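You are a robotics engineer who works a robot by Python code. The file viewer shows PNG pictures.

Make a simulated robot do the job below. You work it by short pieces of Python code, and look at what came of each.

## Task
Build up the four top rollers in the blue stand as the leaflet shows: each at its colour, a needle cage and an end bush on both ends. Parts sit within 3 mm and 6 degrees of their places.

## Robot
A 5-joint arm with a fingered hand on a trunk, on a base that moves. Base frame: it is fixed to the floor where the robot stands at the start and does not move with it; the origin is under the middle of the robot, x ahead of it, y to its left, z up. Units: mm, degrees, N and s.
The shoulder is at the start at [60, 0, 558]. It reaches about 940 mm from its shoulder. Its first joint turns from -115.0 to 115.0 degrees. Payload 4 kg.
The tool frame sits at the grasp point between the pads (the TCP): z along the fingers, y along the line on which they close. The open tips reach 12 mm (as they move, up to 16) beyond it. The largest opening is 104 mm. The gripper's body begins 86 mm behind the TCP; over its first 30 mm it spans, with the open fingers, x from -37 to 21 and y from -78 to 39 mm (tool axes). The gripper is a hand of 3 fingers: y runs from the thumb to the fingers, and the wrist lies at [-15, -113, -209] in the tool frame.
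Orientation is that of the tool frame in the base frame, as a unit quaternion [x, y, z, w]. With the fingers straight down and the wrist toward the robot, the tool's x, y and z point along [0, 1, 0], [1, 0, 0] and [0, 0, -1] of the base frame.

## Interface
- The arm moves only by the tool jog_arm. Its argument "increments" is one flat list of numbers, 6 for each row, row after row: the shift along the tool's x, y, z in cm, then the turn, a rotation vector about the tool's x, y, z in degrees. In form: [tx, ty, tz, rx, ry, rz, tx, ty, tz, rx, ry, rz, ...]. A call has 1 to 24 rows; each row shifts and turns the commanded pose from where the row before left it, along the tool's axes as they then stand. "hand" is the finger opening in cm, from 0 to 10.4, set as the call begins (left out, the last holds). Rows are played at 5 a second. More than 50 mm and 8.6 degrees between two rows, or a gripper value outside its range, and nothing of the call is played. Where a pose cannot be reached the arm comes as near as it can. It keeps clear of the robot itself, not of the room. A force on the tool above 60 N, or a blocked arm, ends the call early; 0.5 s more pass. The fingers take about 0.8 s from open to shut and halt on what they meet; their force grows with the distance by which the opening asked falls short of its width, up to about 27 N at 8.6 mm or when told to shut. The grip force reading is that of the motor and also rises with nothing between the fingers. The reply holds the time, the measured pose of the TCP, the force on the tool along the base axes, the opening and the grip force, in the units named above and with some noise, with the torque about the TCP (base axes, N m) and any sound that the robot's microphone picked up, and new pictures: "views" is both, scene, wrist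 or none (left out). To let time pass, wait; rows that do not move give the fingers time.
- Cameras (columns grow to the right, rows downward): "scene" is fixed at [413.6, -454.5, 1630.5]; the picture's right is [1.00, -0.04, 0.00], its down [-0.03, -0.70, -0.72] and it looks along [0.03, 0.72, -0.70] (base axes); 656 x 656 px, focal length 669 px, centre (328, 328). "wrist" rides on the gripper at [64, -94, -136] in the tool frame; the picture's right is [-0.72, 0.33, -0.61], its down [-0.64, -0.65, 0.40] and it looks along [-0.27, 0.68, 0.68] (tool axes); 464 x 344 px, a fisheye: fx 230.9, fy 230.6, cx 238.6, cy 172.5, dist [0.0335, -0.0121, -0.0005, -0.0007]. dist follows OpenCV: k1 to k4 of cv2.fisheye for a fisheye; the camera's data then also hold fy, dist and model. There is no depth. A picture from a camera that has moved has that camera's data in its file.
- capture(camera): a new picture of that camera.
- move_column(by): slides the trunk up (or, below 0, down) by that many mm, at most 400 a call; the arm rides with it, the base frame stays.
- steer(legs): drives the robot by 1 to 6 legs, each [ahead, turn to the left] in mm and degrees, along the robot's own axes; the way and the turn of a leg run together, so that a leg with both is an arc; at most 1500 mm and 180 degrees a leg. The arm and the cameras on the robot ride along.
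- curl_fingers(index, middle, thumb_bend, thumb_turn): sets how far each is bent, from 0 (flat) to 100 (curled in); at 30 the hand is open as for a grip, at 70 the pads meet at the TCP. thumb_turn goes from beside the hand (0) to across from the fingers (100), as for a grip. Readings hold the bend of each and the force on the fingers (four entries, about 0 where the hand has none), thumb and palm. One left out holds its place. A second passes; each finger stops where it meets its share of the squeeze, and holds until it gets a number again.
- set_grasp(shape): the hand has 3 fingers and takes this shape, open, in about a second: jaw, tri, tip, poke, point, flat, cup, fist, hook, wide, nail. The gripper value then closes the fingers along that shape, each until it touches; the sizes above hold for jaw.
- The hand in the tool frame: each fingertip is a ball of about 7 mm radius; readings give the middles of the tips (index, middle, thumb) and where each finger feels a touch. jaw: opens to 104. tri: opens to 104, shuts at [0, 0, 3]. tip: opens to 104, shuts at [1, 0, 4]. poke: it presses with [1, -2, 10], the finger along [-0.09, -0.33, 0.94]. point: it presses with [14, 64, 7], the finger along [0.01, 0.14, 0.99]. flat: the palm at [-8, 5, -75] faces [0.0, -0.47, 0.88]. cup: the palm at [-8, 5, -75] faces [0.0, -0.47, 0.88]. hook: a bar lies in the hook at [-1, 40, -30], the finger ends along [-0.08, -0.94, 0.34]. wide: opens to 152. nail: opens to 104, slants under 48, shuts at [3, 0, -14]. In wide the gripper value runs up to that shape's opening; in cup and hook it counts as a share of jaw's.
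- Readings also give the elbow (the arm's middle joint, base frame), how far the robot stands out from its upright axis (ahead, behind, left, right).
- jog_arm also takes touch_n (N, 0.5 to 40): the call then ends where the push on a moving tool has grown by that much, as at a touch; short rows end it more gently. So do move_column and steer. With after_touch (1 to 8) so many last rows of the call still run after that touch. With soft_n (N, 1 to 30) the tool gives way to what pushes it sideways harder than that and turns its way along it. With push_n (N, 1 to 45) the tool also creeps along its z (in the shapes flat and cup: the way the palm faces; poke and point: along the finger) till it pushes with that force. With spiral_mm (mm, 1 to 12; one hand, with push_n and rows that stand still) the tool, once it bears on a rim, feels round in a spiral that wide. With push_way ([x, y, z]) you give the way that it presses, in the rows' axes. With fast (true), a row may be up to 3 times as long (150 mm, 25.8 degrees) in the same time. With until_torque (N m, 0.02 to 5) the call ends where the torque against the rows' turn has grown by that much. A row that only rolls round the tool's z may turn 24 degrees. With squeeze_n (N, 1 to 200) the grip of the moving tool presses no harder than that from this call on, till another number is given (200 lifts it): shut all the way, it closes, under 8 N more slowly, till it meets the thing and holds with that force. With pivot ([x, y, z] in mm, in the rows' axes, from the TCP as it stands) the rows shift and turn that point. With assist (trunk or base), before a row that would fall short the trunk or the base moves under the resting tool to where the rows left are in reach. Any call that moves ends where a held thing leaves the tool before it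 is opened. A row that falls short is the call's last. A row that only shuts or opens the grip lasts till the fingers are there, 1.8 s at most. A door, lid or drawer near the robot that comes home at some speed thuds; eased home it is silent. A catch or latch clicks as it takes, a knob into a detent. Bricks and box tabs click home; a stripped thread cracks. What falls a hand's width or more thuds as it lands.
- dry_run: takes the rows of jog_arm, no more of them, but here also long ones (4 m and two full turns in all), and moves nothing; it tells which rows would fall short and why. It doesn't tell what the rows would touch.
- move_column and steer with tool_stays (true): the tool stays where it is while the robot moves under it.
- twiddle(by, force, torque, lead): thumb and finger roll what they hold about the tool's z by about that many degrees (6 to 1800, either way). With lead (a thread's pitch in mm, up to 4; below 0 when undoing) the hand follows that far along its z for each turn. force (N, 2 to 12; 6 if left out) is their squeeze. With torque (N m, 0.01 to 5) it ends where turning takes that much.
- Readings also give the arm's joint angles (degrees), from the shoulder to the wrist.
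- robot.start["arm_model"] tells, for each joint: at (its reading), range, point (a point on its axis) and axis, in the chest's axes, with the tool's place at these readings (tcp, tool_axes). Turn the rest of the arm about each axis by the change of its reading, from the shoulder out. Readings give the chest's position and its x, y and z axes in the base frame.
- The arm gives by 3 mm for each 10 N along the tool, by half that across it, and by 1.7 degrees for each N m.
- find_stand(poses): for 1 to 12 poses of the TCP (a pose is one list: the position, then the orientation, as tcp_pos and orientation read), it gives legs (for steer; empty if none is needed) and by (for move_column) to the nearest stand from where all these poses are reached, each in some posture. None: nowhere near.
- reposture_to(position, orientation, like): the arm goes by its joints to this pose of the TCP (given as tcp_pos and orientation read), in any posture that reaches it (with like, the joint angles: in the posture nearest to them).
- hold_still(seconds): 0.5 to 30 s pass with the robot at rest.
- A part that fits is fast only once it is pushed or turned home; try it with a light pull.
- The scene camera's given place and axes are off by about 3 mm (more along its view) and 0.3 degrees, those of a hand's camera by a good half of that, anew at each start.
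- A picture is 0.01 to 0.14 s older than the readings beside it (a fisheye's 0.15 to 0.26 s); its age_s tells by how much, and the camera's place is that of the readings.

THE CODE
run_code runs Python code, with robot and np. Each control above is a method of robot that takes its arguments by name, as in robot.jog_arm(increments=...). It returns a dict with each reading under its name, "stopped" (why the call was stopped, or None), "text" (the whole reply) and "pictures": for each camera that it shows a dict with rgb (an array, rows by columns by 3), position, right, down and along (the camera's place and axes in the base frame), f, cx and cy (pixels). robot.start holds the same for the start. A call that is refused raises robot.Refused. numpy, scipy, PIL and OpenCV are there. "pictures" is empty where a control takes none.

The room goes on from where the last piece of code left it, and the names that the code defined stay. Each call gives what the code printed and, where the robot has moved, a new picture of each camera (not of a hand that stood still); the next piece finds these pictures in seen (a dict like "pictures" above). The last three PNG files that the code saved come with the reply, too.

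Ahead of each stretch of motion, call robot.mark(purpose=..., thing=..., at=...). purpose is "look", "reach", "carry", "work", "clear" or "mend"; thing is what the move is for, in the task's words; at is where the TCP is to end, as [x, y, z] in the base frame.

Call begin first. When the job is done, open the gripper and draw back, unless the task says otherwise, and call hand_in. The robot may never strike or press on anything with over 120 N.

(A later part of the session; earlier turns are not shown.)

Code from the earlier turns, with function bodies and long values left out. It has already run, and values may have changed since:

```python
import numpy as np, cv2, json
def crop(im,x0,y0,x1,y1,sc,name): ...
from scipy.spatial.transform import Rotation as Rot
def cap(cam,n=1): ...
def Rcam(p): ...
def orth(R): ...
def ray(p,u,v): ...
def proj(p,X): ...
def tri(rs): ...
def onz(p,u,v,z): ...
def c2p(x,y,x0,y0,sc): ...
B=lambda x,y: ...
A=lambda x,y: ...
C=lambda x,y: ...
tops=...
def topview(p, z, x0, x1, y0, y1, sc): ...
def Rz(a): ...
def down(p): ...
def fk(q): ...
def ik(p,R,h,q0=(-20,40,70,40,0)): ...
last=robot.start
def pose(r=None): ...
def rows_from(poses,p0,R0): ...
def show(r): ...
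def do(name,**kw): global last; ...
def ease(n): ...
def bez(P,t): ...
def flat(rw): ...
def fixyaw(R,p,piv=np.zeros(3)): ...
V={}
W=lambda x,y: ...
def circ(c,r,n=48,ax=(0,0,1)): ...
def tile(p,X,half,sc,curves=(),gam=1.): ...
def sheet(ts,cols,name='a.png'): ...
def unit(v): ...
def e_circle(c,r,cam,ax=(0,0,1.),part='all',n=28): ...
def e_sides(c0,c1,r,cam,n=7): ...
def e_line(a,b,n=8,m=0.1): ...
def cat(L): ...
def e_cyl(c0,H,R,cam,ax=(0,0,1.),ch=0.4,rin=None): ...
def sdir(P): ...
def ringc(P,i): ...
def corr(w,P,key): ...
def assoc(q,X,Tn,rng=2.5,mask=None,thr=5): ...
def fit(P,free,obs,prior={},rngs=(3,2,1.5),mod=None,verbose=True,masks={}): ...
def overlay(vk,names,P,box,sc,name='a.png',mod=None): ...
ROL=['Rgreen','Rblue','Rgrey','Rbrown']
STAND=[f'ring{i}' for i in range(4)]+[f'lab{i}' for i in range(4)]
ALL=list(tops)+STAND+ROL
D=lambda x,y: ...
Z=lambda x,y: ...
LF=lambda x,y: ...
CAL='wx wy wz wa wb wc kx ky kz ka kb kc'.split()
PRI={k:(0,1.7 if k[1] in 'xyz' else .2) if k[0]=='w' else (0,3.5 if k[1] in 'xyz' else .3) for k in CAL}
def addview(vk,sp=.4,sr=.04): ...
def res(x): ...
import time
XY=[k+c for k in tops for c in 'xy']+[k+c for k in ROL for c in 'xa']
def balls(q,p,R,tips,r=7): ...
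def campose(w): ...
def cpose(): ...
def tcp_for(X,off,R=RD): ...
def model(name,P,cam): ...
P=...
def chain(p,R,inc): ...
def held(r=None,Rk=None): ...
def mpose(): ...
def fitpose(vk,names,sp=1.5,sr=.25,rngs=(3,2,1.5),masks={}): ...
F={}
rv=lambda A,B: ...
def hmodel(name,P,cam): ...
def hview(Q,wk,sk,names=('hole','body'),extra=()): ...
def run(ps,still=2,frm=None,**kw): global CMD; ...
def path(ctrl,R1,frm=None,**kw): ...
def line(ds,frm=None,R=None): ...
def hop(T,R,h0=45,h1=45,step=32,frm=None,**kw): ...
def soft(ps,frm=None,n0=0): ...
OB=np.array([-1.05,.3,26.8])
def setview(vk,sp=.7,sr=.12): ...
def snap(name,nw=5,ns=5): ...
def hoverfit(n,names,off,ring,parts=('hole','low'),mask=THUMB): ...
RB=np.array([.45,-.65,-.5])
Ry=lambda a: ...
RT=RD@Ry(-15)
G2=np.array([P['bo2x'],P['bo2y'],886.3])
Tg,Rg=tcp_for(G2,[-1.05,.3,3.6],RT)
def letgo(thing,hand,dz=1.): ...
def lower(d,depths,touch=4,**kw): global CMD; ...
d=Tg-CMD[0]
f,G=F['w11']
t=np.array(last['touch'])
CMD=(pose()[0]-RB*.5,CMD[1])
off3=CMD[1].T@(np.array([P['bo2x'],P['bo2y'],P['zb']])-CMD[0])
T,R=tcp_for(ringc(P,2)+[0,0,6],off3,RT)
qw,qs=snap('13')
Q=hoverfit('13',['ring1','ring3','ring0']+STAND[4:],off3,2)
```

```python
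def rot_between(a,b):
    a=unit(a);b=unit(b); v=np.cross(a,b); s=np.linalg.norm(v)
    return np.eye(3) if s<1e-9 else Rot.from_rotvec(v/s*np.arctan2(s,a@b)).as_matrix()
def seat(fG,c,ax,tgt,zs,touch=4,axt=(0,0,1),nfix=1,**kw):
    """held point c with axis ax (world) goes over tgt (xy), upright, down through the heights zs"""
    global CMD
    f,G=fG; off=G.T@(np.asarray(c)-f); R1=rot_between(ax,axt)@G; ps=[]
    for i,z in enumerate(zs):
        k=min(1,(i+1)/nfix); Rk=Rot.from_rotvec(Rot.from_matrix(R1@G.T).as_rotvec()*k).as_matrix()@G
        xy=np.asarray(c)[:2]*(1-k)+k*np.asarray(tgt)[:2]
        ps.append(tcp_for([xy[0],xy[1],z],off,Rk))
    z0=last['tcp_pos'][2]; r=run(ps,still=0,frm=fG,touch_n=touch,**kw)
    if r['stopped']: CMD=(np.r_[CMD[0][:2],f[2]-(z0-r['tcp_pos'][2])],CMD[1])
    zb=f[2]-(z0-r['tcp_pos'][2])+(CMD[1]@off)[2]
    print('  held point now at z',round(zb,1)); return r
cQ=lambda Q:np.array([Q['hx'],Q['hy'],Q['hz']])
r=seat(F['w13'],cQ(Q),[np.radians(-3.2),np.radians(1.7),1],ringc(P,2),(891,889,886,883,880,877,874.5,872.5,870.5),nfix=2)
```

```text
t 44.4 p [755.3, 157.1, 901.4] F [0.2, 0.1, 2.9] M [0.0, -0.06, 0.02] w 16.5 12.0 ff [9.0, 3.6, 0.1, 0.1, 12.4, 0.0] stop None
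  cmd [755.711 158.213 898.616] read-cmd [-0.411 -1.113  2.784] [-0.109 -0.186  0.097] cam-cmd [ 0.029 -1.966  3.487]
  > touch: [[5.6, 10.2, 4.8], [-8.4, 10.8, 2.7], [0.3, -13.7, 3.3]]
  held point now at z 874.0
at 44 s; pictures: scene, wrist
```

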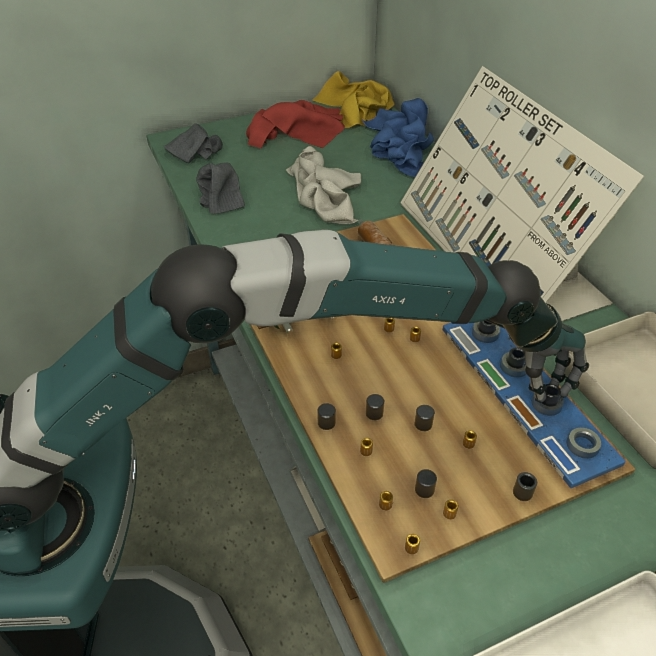

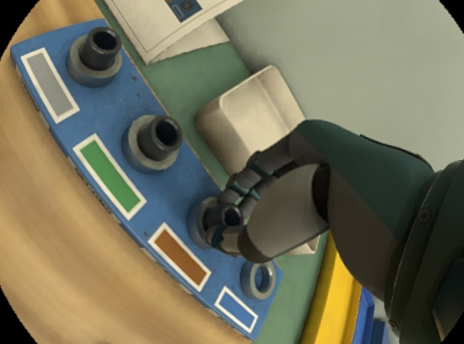

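```python
letgo('lower end bush in the brown place',4.2,2.5)
T,R=tcp_for([P['bo4x'],P['bo4y'],P['zb']],OB)
robot.mark(purpose='reach',thing='lower end bush for the blue place',at=T.tolist())
r=run(soft(hop(T,R,48,50,step=30,rot=(.15,.85))),still=3)
qw,qs=snap('14')
F['w14']=fitpose('w14',['bo4','c5','c7','bc3','bc4']+STAND[4:]+['ring3']); f,G=F['w14']; print(f-CMD[0],rv(G,CMD[1]),pose()[0]-f,G.T@(np.array([P['bo4x'],P['bo4y'],P['zb']])-f))
overlay('w14',ALL,P,(0,0,400,344),3.2,'b.png')
```

```text
t 45.7 p [755.4, 157.6, 901.8] F [-0.8, 0.0, 0.4] M [0.01, 0.03, -0.01] w 42.0 0.0 ff [0.0, 0.0, 0.1, 0.1, 0.0, 0.0] stop None
  cmd [755.711 158.213 901.116] read-cmd [-0.311 -0.613  0.684] [-0.118 -0.179  0.195] cam-cmd [ 0.071 -1.096  1.466]
t 48.5 p [687.8, 17.0, 889.4] F [-0.1, -0.2, 0.5] M [0.01, 0.01, 0.0] w 42.0 0.1 ff [0.0, 0.0, 0.1, 0.1, 0.0, 0.0] stop None
  cmd [687.99   18.175 889.016] read-cmd [-0.19  -1.175  0.384] [-0.081 -0.081 -0.039] cam-cmd [-0.716 -1.644  0.993]
  > mean force: [-0.02, -0.09, -0.16]
{'w14': (209, 0.24)}
[-0.962 -1.112  1.741] [ 0.019  0.101 -0.008] [ 0.773 -0.063 -1.356] [ 0.048  1.318 28.538]
at 49 s; pictures: scene, wrist, b.png
```

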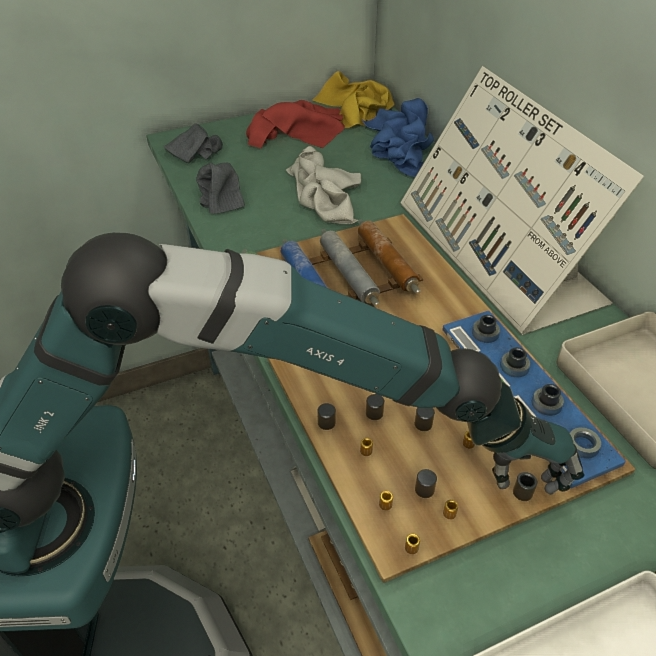

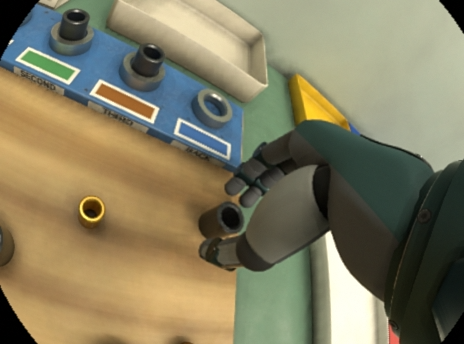

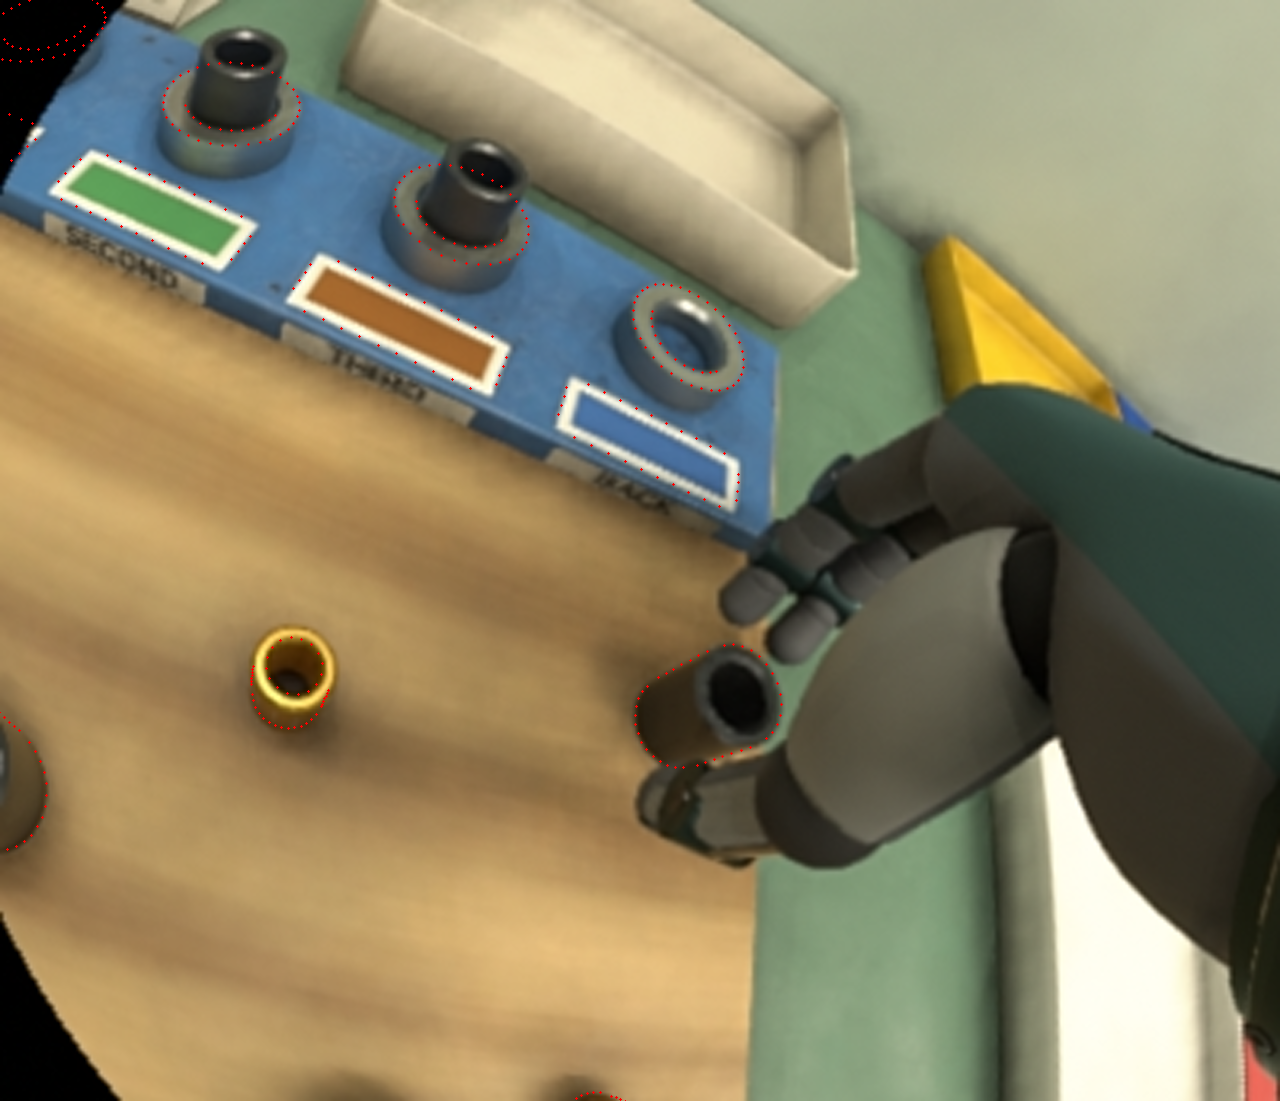

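```python
CMD=(f+[0,0,-.5],CMD[1])
r=run(line([T-CMD[0]]),still=4,hand=0,squeeze_n=12); print(held())
robot.mark(purpose='carry',thing='lower end bush into the blue place of the stand',at=(ringc(P,3)+[0,0,14]).tolist())
T,R=tcp_for(ringc(P,3)+[0,0,6],[-.9,.5,27.])
r=run(hop(T,R,52,22,step=28),still=3); print(held())
qw,qs=snap('15')
Q=hoverfit('15',['ring1','ring2','c5']+STAND[4:],[-.9,.5,27.],3)
```

```text
t 50.0 p [688.5, 18.4, 888.5] F [0.6, 0.5, 0.6] M [0.03, 0.03, 0.02] w 19.8 8.7 ff [5.1, 3.3, 0.0, 0.1, 8.0, 0.0] stop None
  cmd [687.99   18.175 889.016] read-cmd [ 0.51   0.225 -0.516] [-0.162 -0.162  0.205] cam-cmd [-0.87   0.045  0.013]
  > mean force: [0.01, -0.06, 0.19]
  > touch: [[3.7, 11.1, 4.2], [-8.1, 12.0, 3.9], [-0.2, -12.2, 3.4]]
(array([-3.061,  0.255]), np.float64(12.779816188370216), array([4.2, 3.9, 3.4]))
t 52.3 p [785.7, 83.4, 920.2] F [-0.7, 0.3, -0.4] M [-0.01, -0.01, 0.0] w 18.2 12.0 ff [7.0, 4.8, 0.0, 0.0, 10.5, 0.0] stop None
  cmd [785.195  82.679 919.147] read-cmd [0.505 0.721 1.053] [ 0.    -0.     0.108] cam-cmd [0.296 0.486 1.017]
  > mean force: [0.05, 0.22, -0.63]
  > touch: [[3.7, 10.4, 4.4], [-8.2, 13.1, 3.4], [-1.3, -12.4, 2.7]]
(array([-4.842,  0.325]), np.float64(13.208865448938493), array([4.4, 3.4, 2.7]))
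{'w15': (162, 0.25)}
hand fit-cmd [-0.21   0.59   1.719] [ 0.075 -0.031  0.005]
{'w15': (33, 0.22), 's15': (45, 0.28)}
{'hx': (786.52, 0.33), 'hy': (82.0, 0.31), 'hz': (893.25, 0.42), 'ha': (-0.02, 1.04), 'hb': (-2.27, 0.91)} in tool [-1.444  1.394 27.612] target-held [-0.745 -0.167 -7.106] pred [ 0.195 -0.625 -7.718]
at 52 s; pictures: scene, wrist, a.png
```

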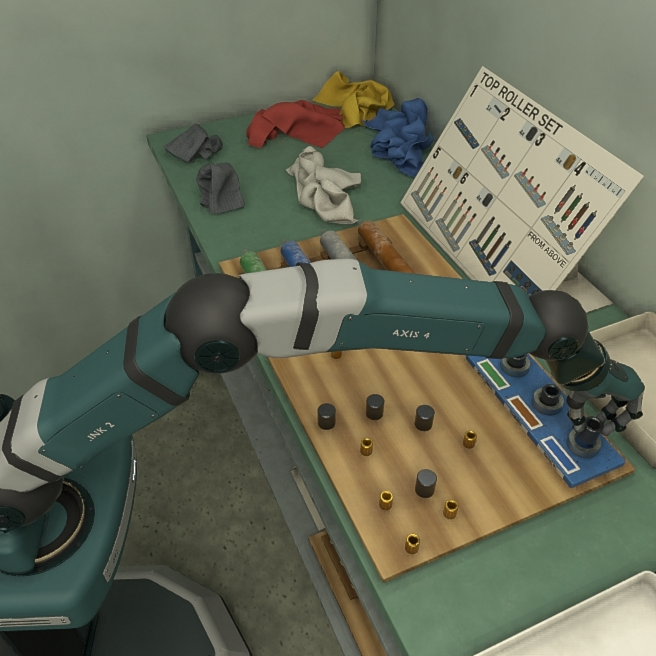

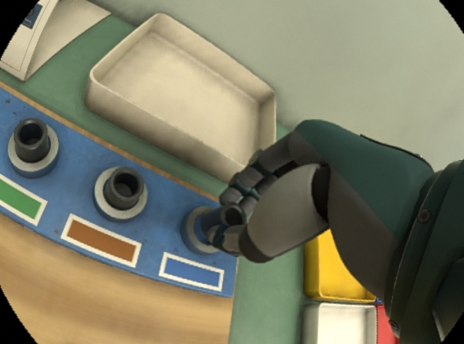

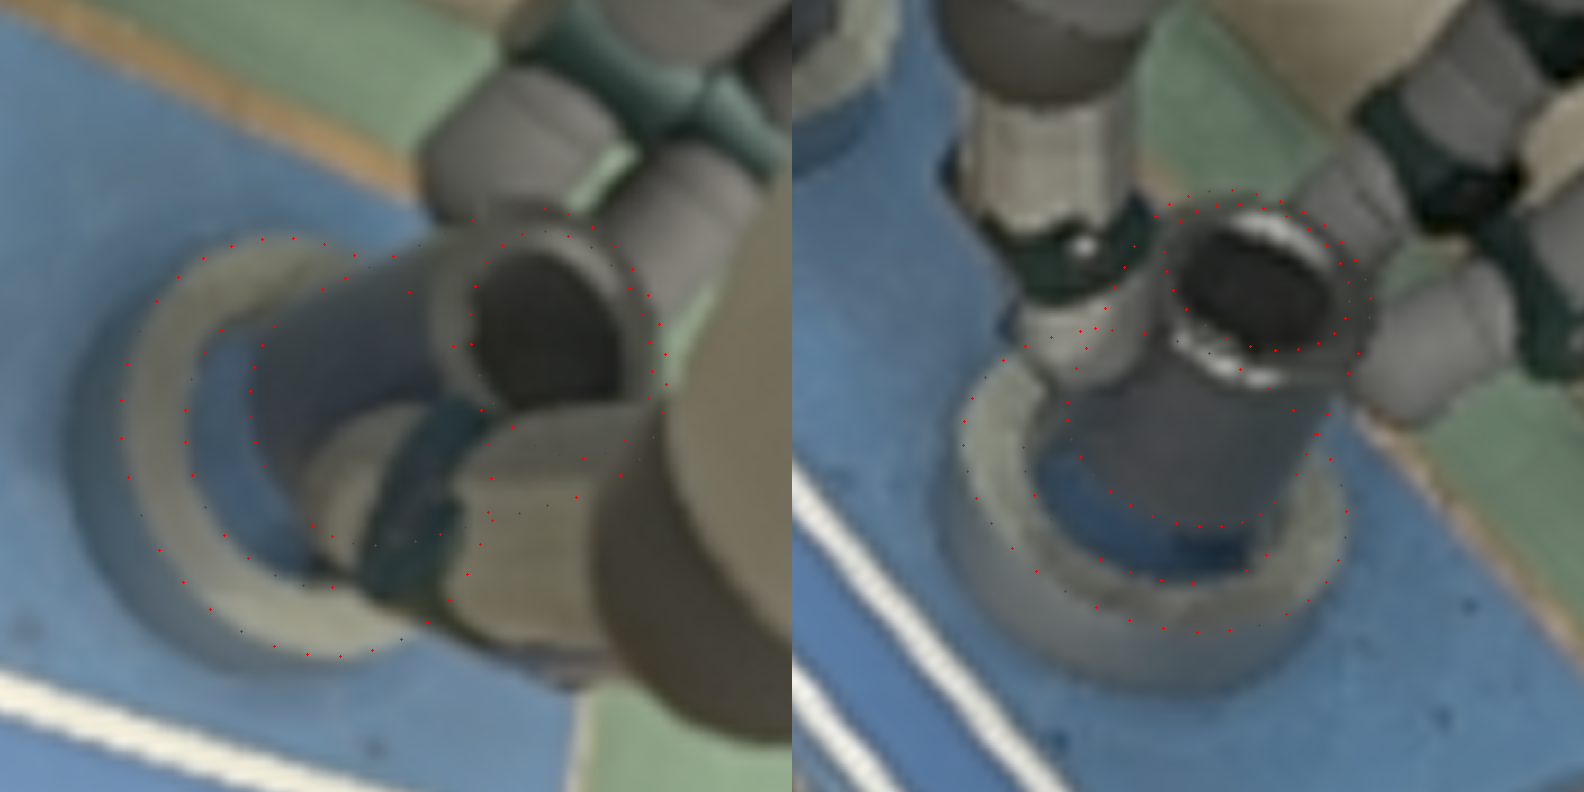

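```python
r=seat(F['w15'],cQ(Q),[np.radians(-.3),np.radians(-1),1],ringc(P,3),(891,889,886,883,880,877,874.5,872.5,870.5),nfix=2)
```

```text
t 54.9 p [784.3, 83.1, 900.4] F [-0.4, 0.5, 1.3] M [0.04, 0.02, 0.0] w 18.0 12.0 ff [7.0, 5.4, 0.0, 0.1, 11.5, 0.1] stop stopped in row 9: the force on the tool changed by as much as was asked; the commanded pose now lies on the row's line, as far along as the tool got
  cmd [784.343  83.551 898.094] read-cmd [-0.043 -0.451  2.306] [ 0.037 -0.218 -0.022] cam-cmd [-0.401 -0.792  3.867]
  > touch: [[4.0, 10.9, 3.9], [-8.6, 11.9, 3.2], [0.3, -12.4, 3.0]]
  > stopped in row 9: the force on the tool changed by as much as was asked; the commanded pose now lies on the row's line, as far along as the tool got
  held point now at z 873.5
at 55 s; pictures: scene, wrist
```

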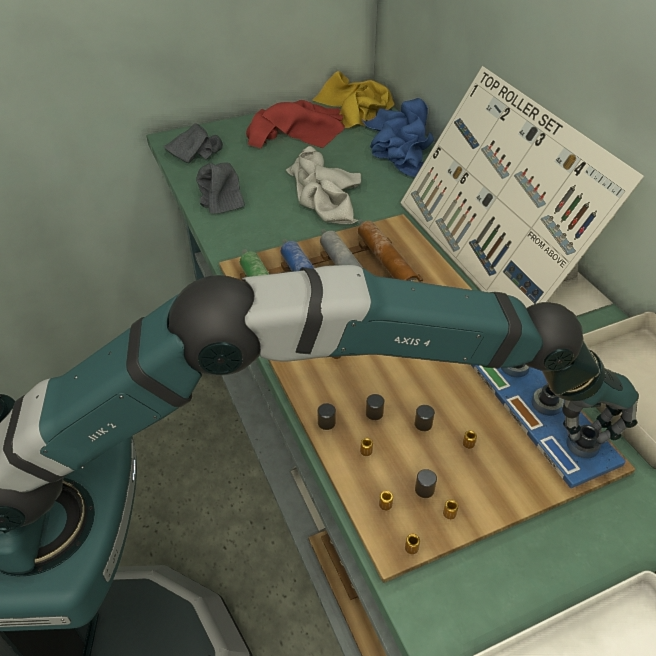

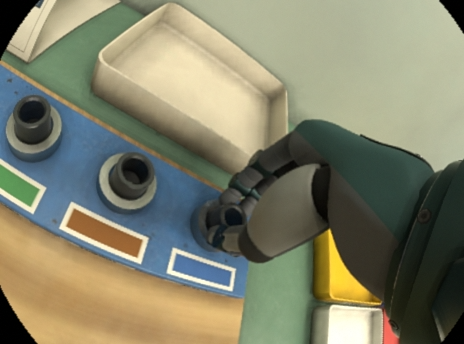

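```python
letgo('lower end bush in the blue place',3.8,2.)
OC=np.array([-1.0,.7,20.0])
def at(k): return np.array([P[k+'x'],P[k+'y'],P['zb']])
T,R=tcp_for(at('c5'),OC)
robot.mark(purpose='reach',thing='lower needle cage for the blue place',at=T.tolist())
r=run(soft(hop(T,R,45,55,step=30)),still=3,hand=3.8)
qw,qs=snap('16')
F['w16']=fitpose('w16',['c5','c1','c2','bc2','bc3','bc4','c7']+STAND[4:]); f,G=F['w16']; print(f-CMD[0],rv(G,CMD[1]),pose()[0]-f,G.T@(at('c5')-f))
overlay('w16',ALL,P,(0,0,400,344),3.2,'b.png')
sheet([tile(qw,f+[0,0,-10],55,7,gam=.7),tile(qs,f+[0,0,-5],32,12,gam=.7)],2)
```

```text
t 55.9 p [785.5, 84.0, 902.0] F [-0.7, 0.7, 0.0] M [0.0, -0.01, 0.03] w 35.4 0.0 ff [0.0, 0.0, 0.1, 0.0, 0.1, 0.1] stop None
  cmd [784.343  83.551 903.066] read-cmd [ 1.157  0.449 -1.066] [-0.049 -0.142 -0.022] cam-cmd [ 0.626 -1.184 -0.758]
t 58.7 p [632.8, 97.7, 880.4] F [-0.3, 0.2, -0.4] M [0.0, -0.01, -0.02] w 36.1 0.1 ff [0.0, 0.0, 0.0, 0.0, 0.0, 0.0] stop None
  cmd [631.456  99.124 882.216] read-cmd [ 1.344 -1.424 -1.816] [-0.323 -0.024  0.244] cam-cmd [ 0.138 -1.953 -1.344]
  > mean force: [0.01, 0.06, -0.26]
{'w16': (276, 0.24)}
[ 0.259 -0.853 -1.857] [-0.015  0.023  0.304] [ 1.085 -0.571  0.041] [-0.118  0.575 18.143]
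at 59 s; pictures: scene, wrist, b.png, a.png
```

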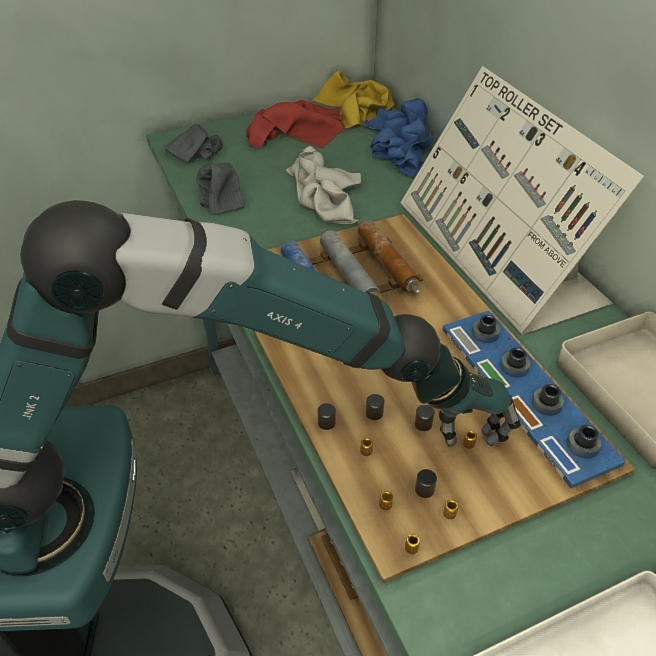

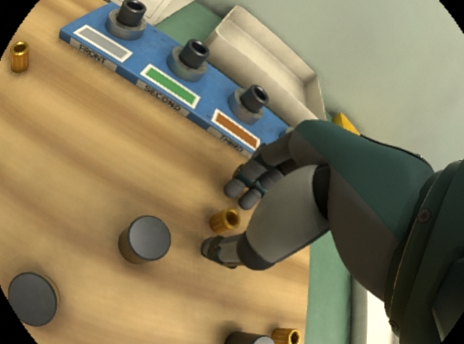

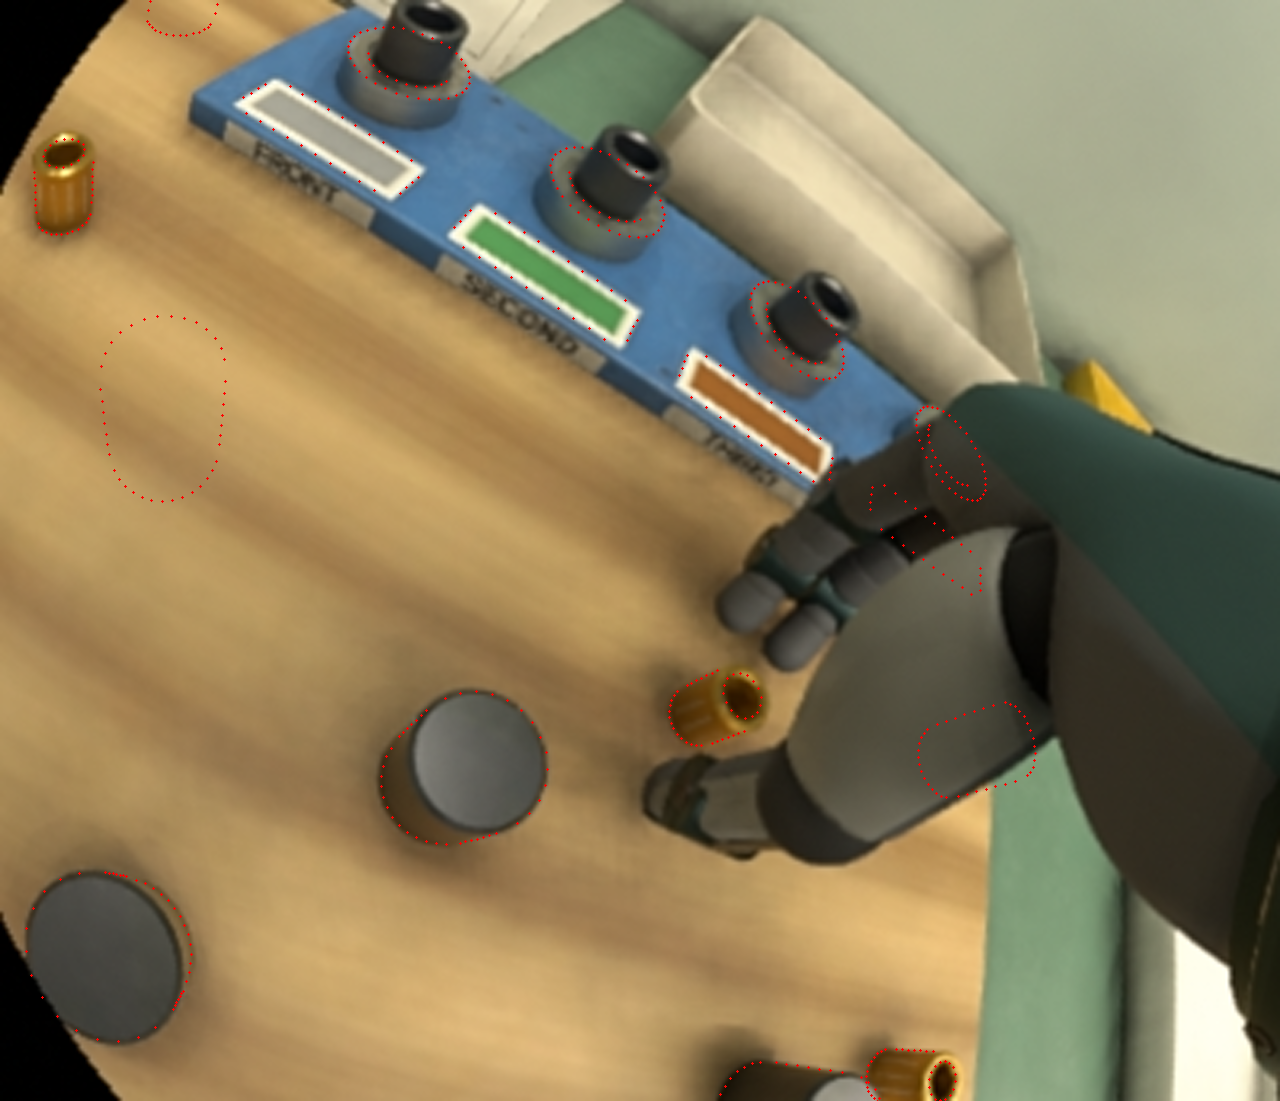

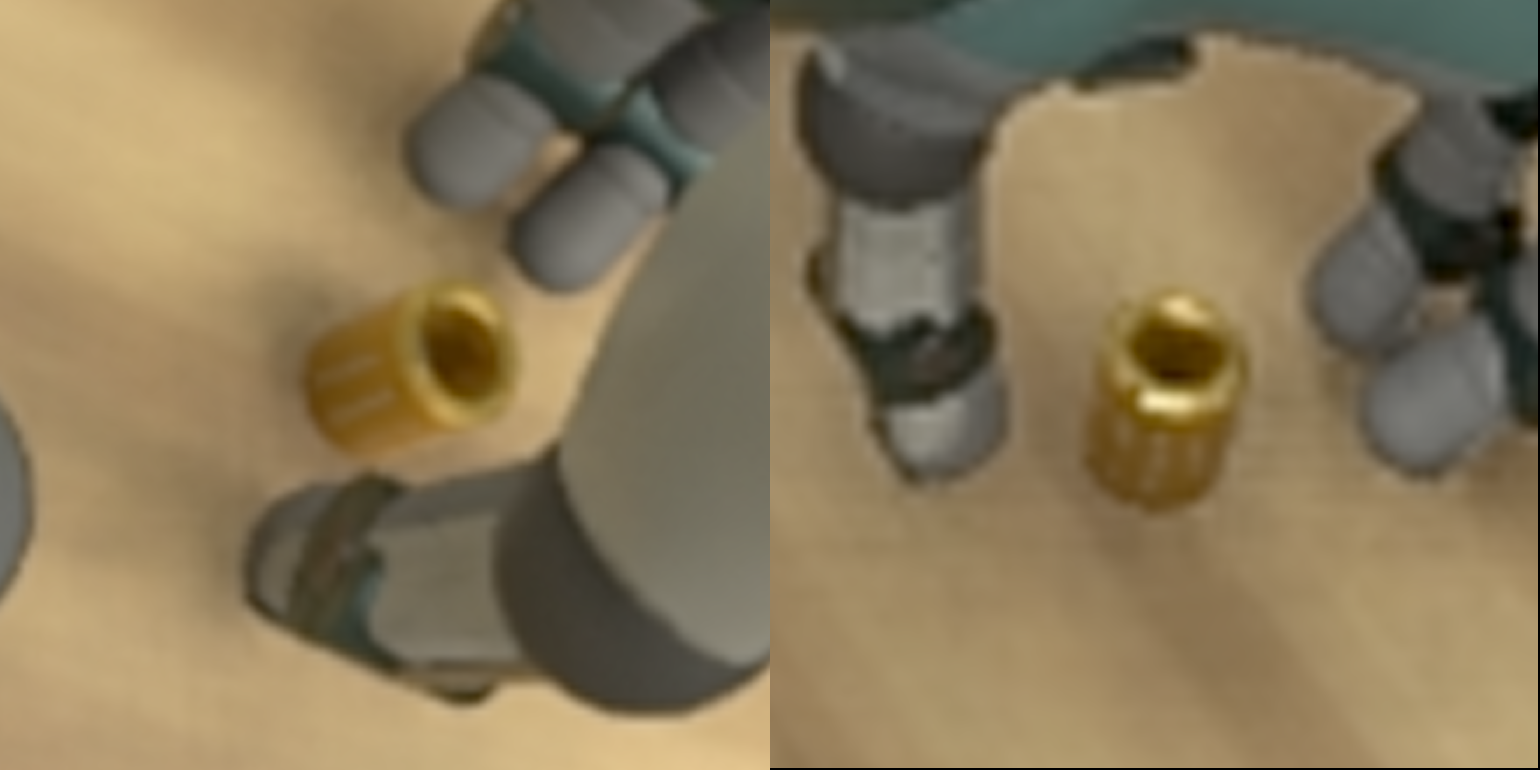

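```python
class Rec(dict):
    def __getitem__(s,k): s.used.add(k); return dict.__getitem__(s,k)
def fit(P,free,obs,prior={},rngs=(3,2,1.5),mod=None,verbose=True,masks={},iters=5):
    mod=mod or model; P=dict(P); free=list(free); idx={k:i for i,k in enumerate(free)}; n=len(free)
    def cam(vk,Q):
        q=corr({k:v for k,v in V[vk].items()},Q,vk); return q
    for rng in rngs:
        Bk=[]
        for vk,names in obs.items():
            r=Rec(P); r.used=set(); q=cam(vk,r); cd=[k for k in r.used if k in idx]
            for nm in names:
                r=Rec(P); r.used=set(); X,Tn=mod(nm,r,q['position']); m,nn,ok,wt=assoc(q,X,Tn,rng,masks.get(vk))
                if ok.sum()>=3: Bk.append((vk,nm,cd,[k for k in r.used if k in idx],m[ok],nn[ok],ok,wt[ok]))
        for it in range(iters):
            Hs=np.zeros((n,n)); g=np.zeros(n); cams={}; st={}
            for vk,nm,cd,od,m,nn,ok,wt in Bk:
                if vk not in cams: cams[vk]=(cam(vk,P),{k:cam(vk,{**P,k:P[k]+1e-3}) for k in cd})
                q,dq=cams[vk]; X=mod(nm,P,q['position'])[0][ok]; f=lambda q,X:((proj(q,X)-m)*nn).sum(1)
                e=f(q,X); st.setdefault(vk,[]).extend(np.abs(e))
                J=[(f(dq[k],X)-e)/1e-3 for k in cd]+[(f(q,mod(nm,{**P,k:P[k]+1e-3},q['position'])[0][ok])-e)/1e-3 for k in od]
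                if not J: continue
                J=np.array(J); w=(wt*.5/.35)**2*2/(1+(e/.35)**2); ii=[idx[k] for k in cd+od]
                Hs[np.ix_(ii,ii)]+=(J*w)@J.T; g[ii]+=(J*w)@e
            for k,(m_,s_) in prior.items():
                if k in idx: Hs[idx[k],idx[k]]+=1/s_**2; g[idx[k]]+=(P[k]-m_)/s_**2
            Hs+=np.eye(n)*1e-3; dx=-np.linalg.solve(Hs,g)
            for k,d_ in zip(free,dx): P[k]=float(P[k]+d_)
    sd=dict(zip(free,np.sqrt(np.diag(np.linalg.inv(Hs)))))
    if verbose: print({vk:(len(e),round(float(np.median(e)),2)) for vk,e in st.items()})
    return P,sd
_model1=model
def seatc(P,i): return np.array([P[f's{i}x'],P[f's{i}y'],P['zt']])
def model(name,P,cam):
    z=np.array([0,0,1.])
    if name[:4]=='seat':
        c=seatc(P,int(name[4])); return cat([e_circle(c-.8*z,P['Rb']-.4,cam,z,'far'),e_sides(c-14*z,c-2*z,P['Rb'],cam,6),e_circle(c,P['rb'],cam,z,'near',16)])
    if name[:4]=='rng_':
        return e_circle(ringc(P,int(name[4])),P['Rr'],cam,z,'near',36)
    if name[0]=='R':
        a=np.radians(P[name+'a']); d=np.array([np.cos(a),np.sin(a),0]); c=np.array([P[name+'x'],P[name+'y'],P['zR']])
        return e_sides(c-d*P['LR']*.95,c+d*P['LR']*.95,P['RR'],cam,16)
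    return _model1(name,P,cam)
for i in range(4): P[f's{i}x'],P[f's{i}y'],_=ringc(P,i)
P['zt']=904.5; P['rb']=9.6
LAB=STAND[4:]; SE=[f'seat{i}' for i in range(4)]; RG=[f'rng_{i}' for i in range(4)]
cages=[k for k in tops if k[0]=='c']; bcs=['bc1','bc2','bc3','bc4']
OBS={'S0':ALL,'w3':['bo1','c1','c2','Rgrey','Rbrown']+STAND,'w4':['bo1','Rgrey','Rbrown']+STAND,
'w6':['c1','c2','Rbrown']+STAND[1:],'w7':['bo2','bo3','c1','c2','c3','c5','bc3','bo4','lab0','rng_0','seat0','Rgrey'],
'w9':['c2','seat0','rng_0','ring2','ring3']+LAB,'w10':['bo2','c3','lab1','lab2','lab3','Rgreen','Rblue','Rgrey','Rbrown'],
'w13':['seat0','seat1','rng_0','rng_1','ring3']+LAB,'w14':['bo4','c5','bc3','seat1','seat2','rng_1','rng_2','ring3']+LAB,
'w15':['seat1','seat2','rng_1','rng_2']+LAB,'w16':['c5','c2','bc2','bc3','bc4','c7']+SE[:3]+RG[:3]+LAB,'s16':SE}
WV=[k for k in OBS if k[0]=='w']
for vk in WV:
    for c in 'xyzabc': PRI[vk+'_'+c]=(0,1.2 if c in 'xyz' else .15)
GEO='zb Hb Rb Hc Rc rc zr zs Rr rr sa sp sx sy lo la lb zR RR zt rb'.split()
t=time.time()
P2,sd=fit(P,GEO+XY+CAL+[f's{i}{c}' for i in range(4) for c in 'xy']+[v+'_'+c for v in WV for c in 'xyzabc'],OBS,{**PRI,**{k:(0,.01) for k in('wx','wy','wz')}},rngs=(2,1.5,1.2),iters=4); print(time.time()-t)
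print({k:(round(float(P2[k]),2),round(float(sd[k]),2)) for k in GEO+CAL})
for k in tops: print(k,round(P2[k+'x'],1),round(P2[k+'y'],1),end='; ')
for i in range(4): print(ringc(P2,i),seatc(P2,i))
for k in ROL: print(k,[round(P2[k+c],2) for c in 'xya'])
for vk in WV: print(vk,np.array([P2[vk+'_'+c] for c in 'xyzabc']))
```

```text
{'S0': (1113, 0.09), 'w3': (267, 0.17), 'w4': (201, 0.08), 'w6': (286, 0.09), 'w7': (375, 0.21), 'w9': (262, 0.08), 'w10': (237, 0.21), 'w13': (245, 0.07), 'w14': (305, 0.11), 'w15': (166, 0.13), 'w16': (415, 0.2), 's16': (130, 0.21)}
9.923130512237549
{'zb': (862.46, 0.58), 'Hb': (30.73, 0.16), 'Rb': (12.83, 0.04), 'Hc': (20.36, 0.13), 'Rc': (8.22, 0.04), 'rc': (5.49, 0.04), 'zr': (886.02, 0.55), 'zs': (874.51, 0.56), 'Rr': (20.99, 0.06), 'rr': (14.42, 0.08), 'sa': (111.52, 0.11), 'sp': (79.97, 0.19), 'sx': (740.71, 0.64), 'sy': (193.67, 0.55), 'lo': (39.01, 0.11), 'la': (30.2, 0.08), 'lb': (10.2, 0.03), 'zR': (884.54, 0.63), 'RR': (17.97, 0.08), 'zt': (904.52, 0.54), 'rb': (9.96, 0.09), 'wx': (0.0, 0.01), 'wy': (-0.0, 0.01), 'wz': (-0.0, 0.01), 'wa': (0.09, 0.1), 'wb': (0.07, 0.08), 'wc': (0.1, 0.09), 'kx': (-2.17, 1.67), 'ky': (0.16, 1.15), 'kz': (2.8, 2.15), 'ka': (-0.04, 0.06), 'kb': (-0.19, 0.09), 'kc': (-0.03, 0.09)}
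bo1 653.2 386.4; bo2 486.3 290.6; bo3 574.2 227.9; bo4 687.2 17.5; bc1 434.4 142.3; bc2 504.6 157.0; bc3 572.9 134.8; bc4 559.2 27.2; c1 544.4 332.5; c2 583.7 307.9; c3 454.9 275.9; c4 487.4 91.4; c5 631.3 98.0; c6 505.5 6.9; c7 586.2 -9.2; c8 531.5 -54.3; [696.717 305.26  886.023] [696.695 304.961 904.516]
[726.046 230.865 886.023] [725.828 230.761 904.516]
[755.375 156.471 886.023] [755.465 156.184 904.516]
[784.704  82.077 886.023] [785.41   82.273 904.516]
Rgreen [342.27, np.float64(414.19), 111.72]
Rblue [414.16, np.float64(443.44), 111.68]
Rgrey [486.04, np.float64(473.67), 111.62]
Rbrown [558.77, np.float64(500.62), 111.3]
w3 [0.538 0.116 0.647 0.034 0.004 0.011]
w4 [-0.521 -0.091 -0.346  0.013 -0.083  0.013]
w6 [-1.493 -0.882  0.549 -0.049  0.058 -0.166]
w7 [ 0.604  0.397  0.104 -0.026  0.001  0.01 ]
w9 [ 1.212 -0.967  0.826 -0.084 -0.014  0.095]
w10 [-0.626  1.305 -0.86   0.111  0.121 -0.05 ]
w13 [-0.195 -0.908  0.131 -0.01   0.009 -0.047]
w14 [ 1.061  0.177 -1.717  0.134 -0.082  0.013]
w15 [ 0.113 -0.863 -0.904  0.071  0.009 -0.028]
w16 [-0.493  1.447  1.351 -0.14   0.016  0.206]
at 59 s; pictures: none, as the robot has not moved
```

```python
P=P2
def vpose(vk): return campose(corr(V[vk],{**P,**{k:0 for k in CAL}},vk))
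def fitpose(vk,names,sp=1.5,sr=.2,rngs=(3.5,2,1.3),masks={}):
    fr=addview(vk,sp,sr); Q,sd=fit(P,fr,{vk:names},PRI,rngs=rngs,masks=masks); P.update({k:Q[k] for k in fr}); return vpose(vk)
f,G=vpose('w16'); print(G.T@(at('c5')-f),pose()[0]-f)
OC=np.array([-1.0,.7,19.4])
CMD=(f,CMD[1]); T,R=tcp_for(at('c5'),OC)
r=run([(T,R)],still=4,hand=0,squeeze_n=8); print(held(),last['fingertips'])
qw,qs=snap('17')
sheet([tile(qw,f+[0,0,-10],32,12,gam=.7),tile(qs,f+[0,0,-5],32,12,gam=.7)],2)
```

```text
[-0.293 -0.512 18.107] [ 1.071 -0.697 -0.167]
t 60.2 p [631.8, 98.2, 881.4] F [0.6, 0.6, -0.9] M [0.02, 0.04, -0.02] w 11.1 7.9 ff [3.0, 1.9, 0.0, 0.0, 4.6, 0.0] stop None
  cmd [630.443  98.894 881.86 ] read-cmd [ 1.357 -0.694 -0.46 ] [-0.323 -0.024  0.252] cam-cmd [ 0.298 -2.353  0.947]
  > mean force: [0.08, 0.15, 0.05]
  > touch: [[2.3, 8.6, 4.0], [-8.6, 7.8, 3.7], [-0.3, -6.3, 2.8]]
(array([-2.68 ,  1.792]), np.float64(8.434746029383644), array([4. , 3.7, 2.8])) [[5.8, 11.8, 3.8], [-11.3, 11.6, 4.4], [0.0, -12.7, 3.0]]
at 60 s; pictures: scene, wrist, a.png
```

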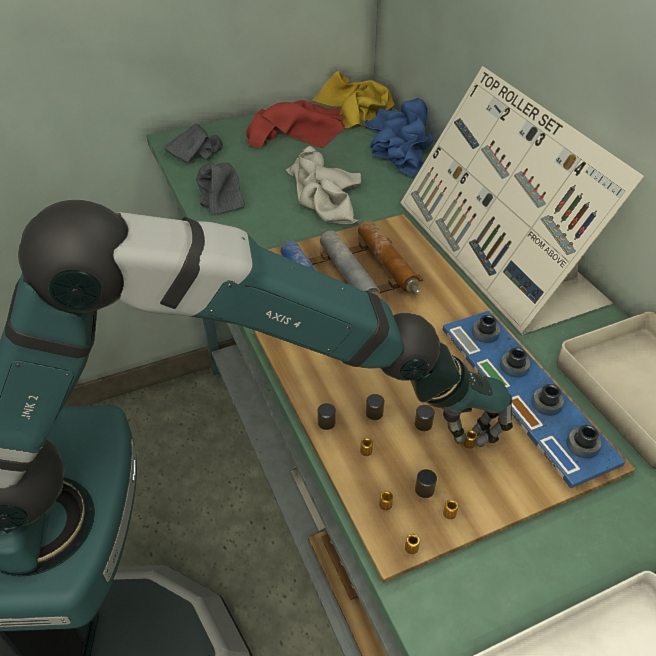

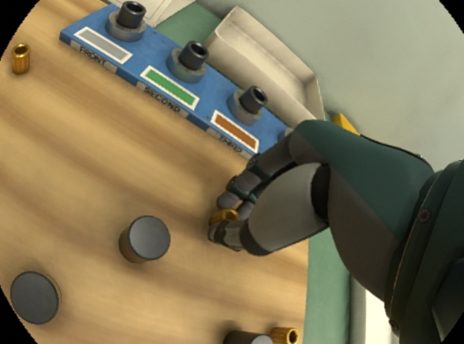

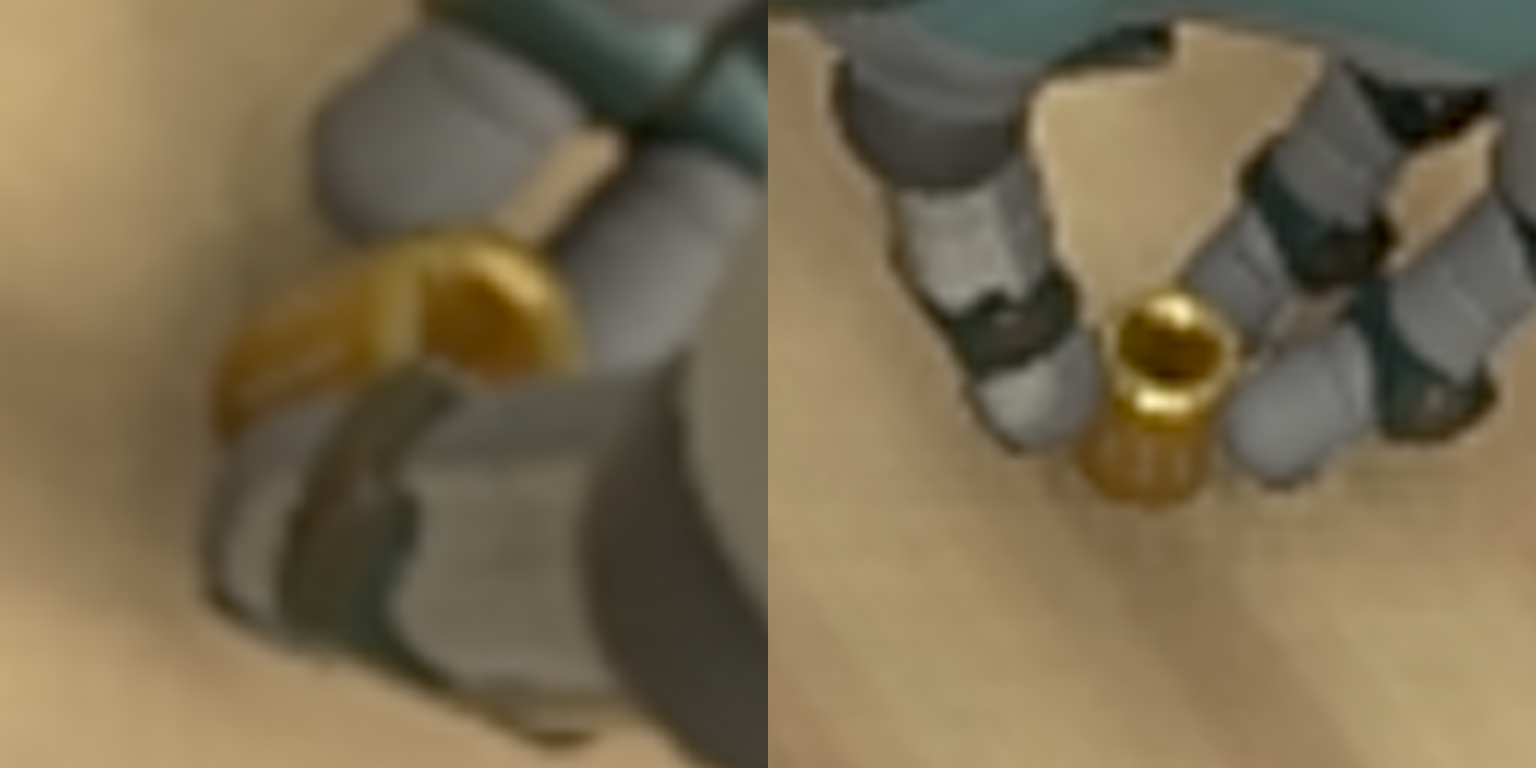

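```python
c=proj(qw,f+[0,0,-10]); x0=int(round(c[0]-32)); y0=int(round(c[1]-32))
THC=[c2p(x,y,x0,y0,12) for x,y in[(180,600),(205,425),(285,385),(360,365),(420,335),(485,358),(590,352),(680,345),(760,400),(760,760),(300,760)]]
robot.mark(purpose='carry',thing='lower needle cage into the blue place\'s bush',at=(seatc(P,3)+[0,0,12]).tolist())
T,R=tcp_for(seatc(P,3)+[0,0,5],OC)
r=run(hop(T,R,70,22,step=32),still=3); print(held())
qw,qs=snap('18')
def yview(k):
    v=dict(V[k]); im=v['f32']; y=(im[...,0]+im[...,1])/2-im[...,2]
    v['f32']=np.repeat(y[...,None],3,2); V['y'+k]=v
    for c in 'xyzabc':
        if k+'_'+c in P: P['y'+k+'_'+c]=P[k+'_'+c]
    return 'y'+k
def cmodel(name,P,cam):
    ax=unit([np.radians(P['ha']),np.radians(P['hb']),1]); c=np.array([P['hx'],P['hy'],P['hz']])
    if name=='cbody': return e_cyl(c,20.,P['hRc'],cam,ax,ch=.6)
    if name=='clow': return cat([e_circle(c+.6*ax,P['hRc']-.3,cam,ax,'near'),e_sides(c+1.5*ax,c+ax*8,P['hRc'],cam,4)])
    if name=='ctop': return e_circle(c+19.4*ax,P['hRc']-.3,cam,ax,'far')
    if name=='chole': return e_circle(c+20*ax,P['rc'],cam,ax,n=16)
    return model(name,P,cam)
P['hRc']=8.1
def cagefit(n,names,off,tgt,extra=()):
    f,G=fitpose('w'+n,names); print('hand fit-cmd',f-CMD[0],rv(G,CMD[1]),'read-fit',pose()[0]-f)
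    P['hx'],P['hy'],P['hz']=f+G@off; P['ha']=P['hb']=0
    pr={'ha':(0,4),'hb':(0,4),'hz':(P['hz'],.7)}; yw,ys=yview('w'+n),yview('s'+n)
    Q,sd=fit(P,['hx','hy','hz','ha','hb'],{yw:['cbody'],ys:['clow','ctop'],'s'+n:['chole']},pr,mod=cmodel,masks={yw:[THC]},rngs=(2,1.5,1.2))
    c=cQ(Q); print({k:(round(float(Q[k]),2),round(float(sd[k]),2)) for k in sd},'in tool',G.T@(c-f),'target-held',tgt-c,'pred',tgt-(f+G@off))
    ts=[]
    for k,h,s in(('w'+n,32,12),('s'+n,24,16)):
        q=corr(V[k],Q,k); ts.append(tile(q,c+[0,0,3],h,s,[cmodel(m,Q,q['position'])[0] for m in ['cbody','chole']+list(extra)],gam=.7))
    sheet(ts,2); return Q,(f,G)
Q,fG=cagefit('18',SE[:3]+RG+LAB,OC,seatc(P,3),['seat3'])
```

```text
t 62.9 p [785.4, 81.8, 929.6] F [0.5, -0.2, -0.2] M [-0.01, 0.02, -0.01] w 9.6 8.2 ff [4.2, 3.7, 0.0, 0.1, 6.8, 0.0] stop None
  cmd [784.619  83.203 928.916] read-cmd [ 0.781 -1.403  0.684] [-0.239 -0.092  0.225] cam-cmd [-0.038 -1.501  0.741]
  > mean force: [0.39, 0.08, -0.28]
  > touch: [[2.9, 8.3, 4.1], [-8.3, 8.3, 3.0], [-1.2, -6.5, 3.3]]
(array([-2.7  ,  1.883]), np.float64(8.51658182186947), array([4.1, 3. , 3.3]))
{'w18': (182, 0.1)}
hand fit-cmd [ 1.1   -0.397  1.261] [-0.149 -0.022  0.029] read-fit [-0.319 -1.007 -0.577]
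{'yw18': (21, 0.16), 'ys18': (30, 0.45), 's18': (15, 0.34)}
{'hx': (788.63, 0.56), 'hy': (82.09, 0.36), 'hz': (910.85, 0.3), 'ha': (-1.51, 1.88), 'hb': (-1.11, 1.49)} in tool [-0.934  2.826 19.33 ] target-held [-3.218  0.181 -6.334] pred [-1.108  0.447 -6.264]
at 63 s; pictures: scene, wrist, a.png
```

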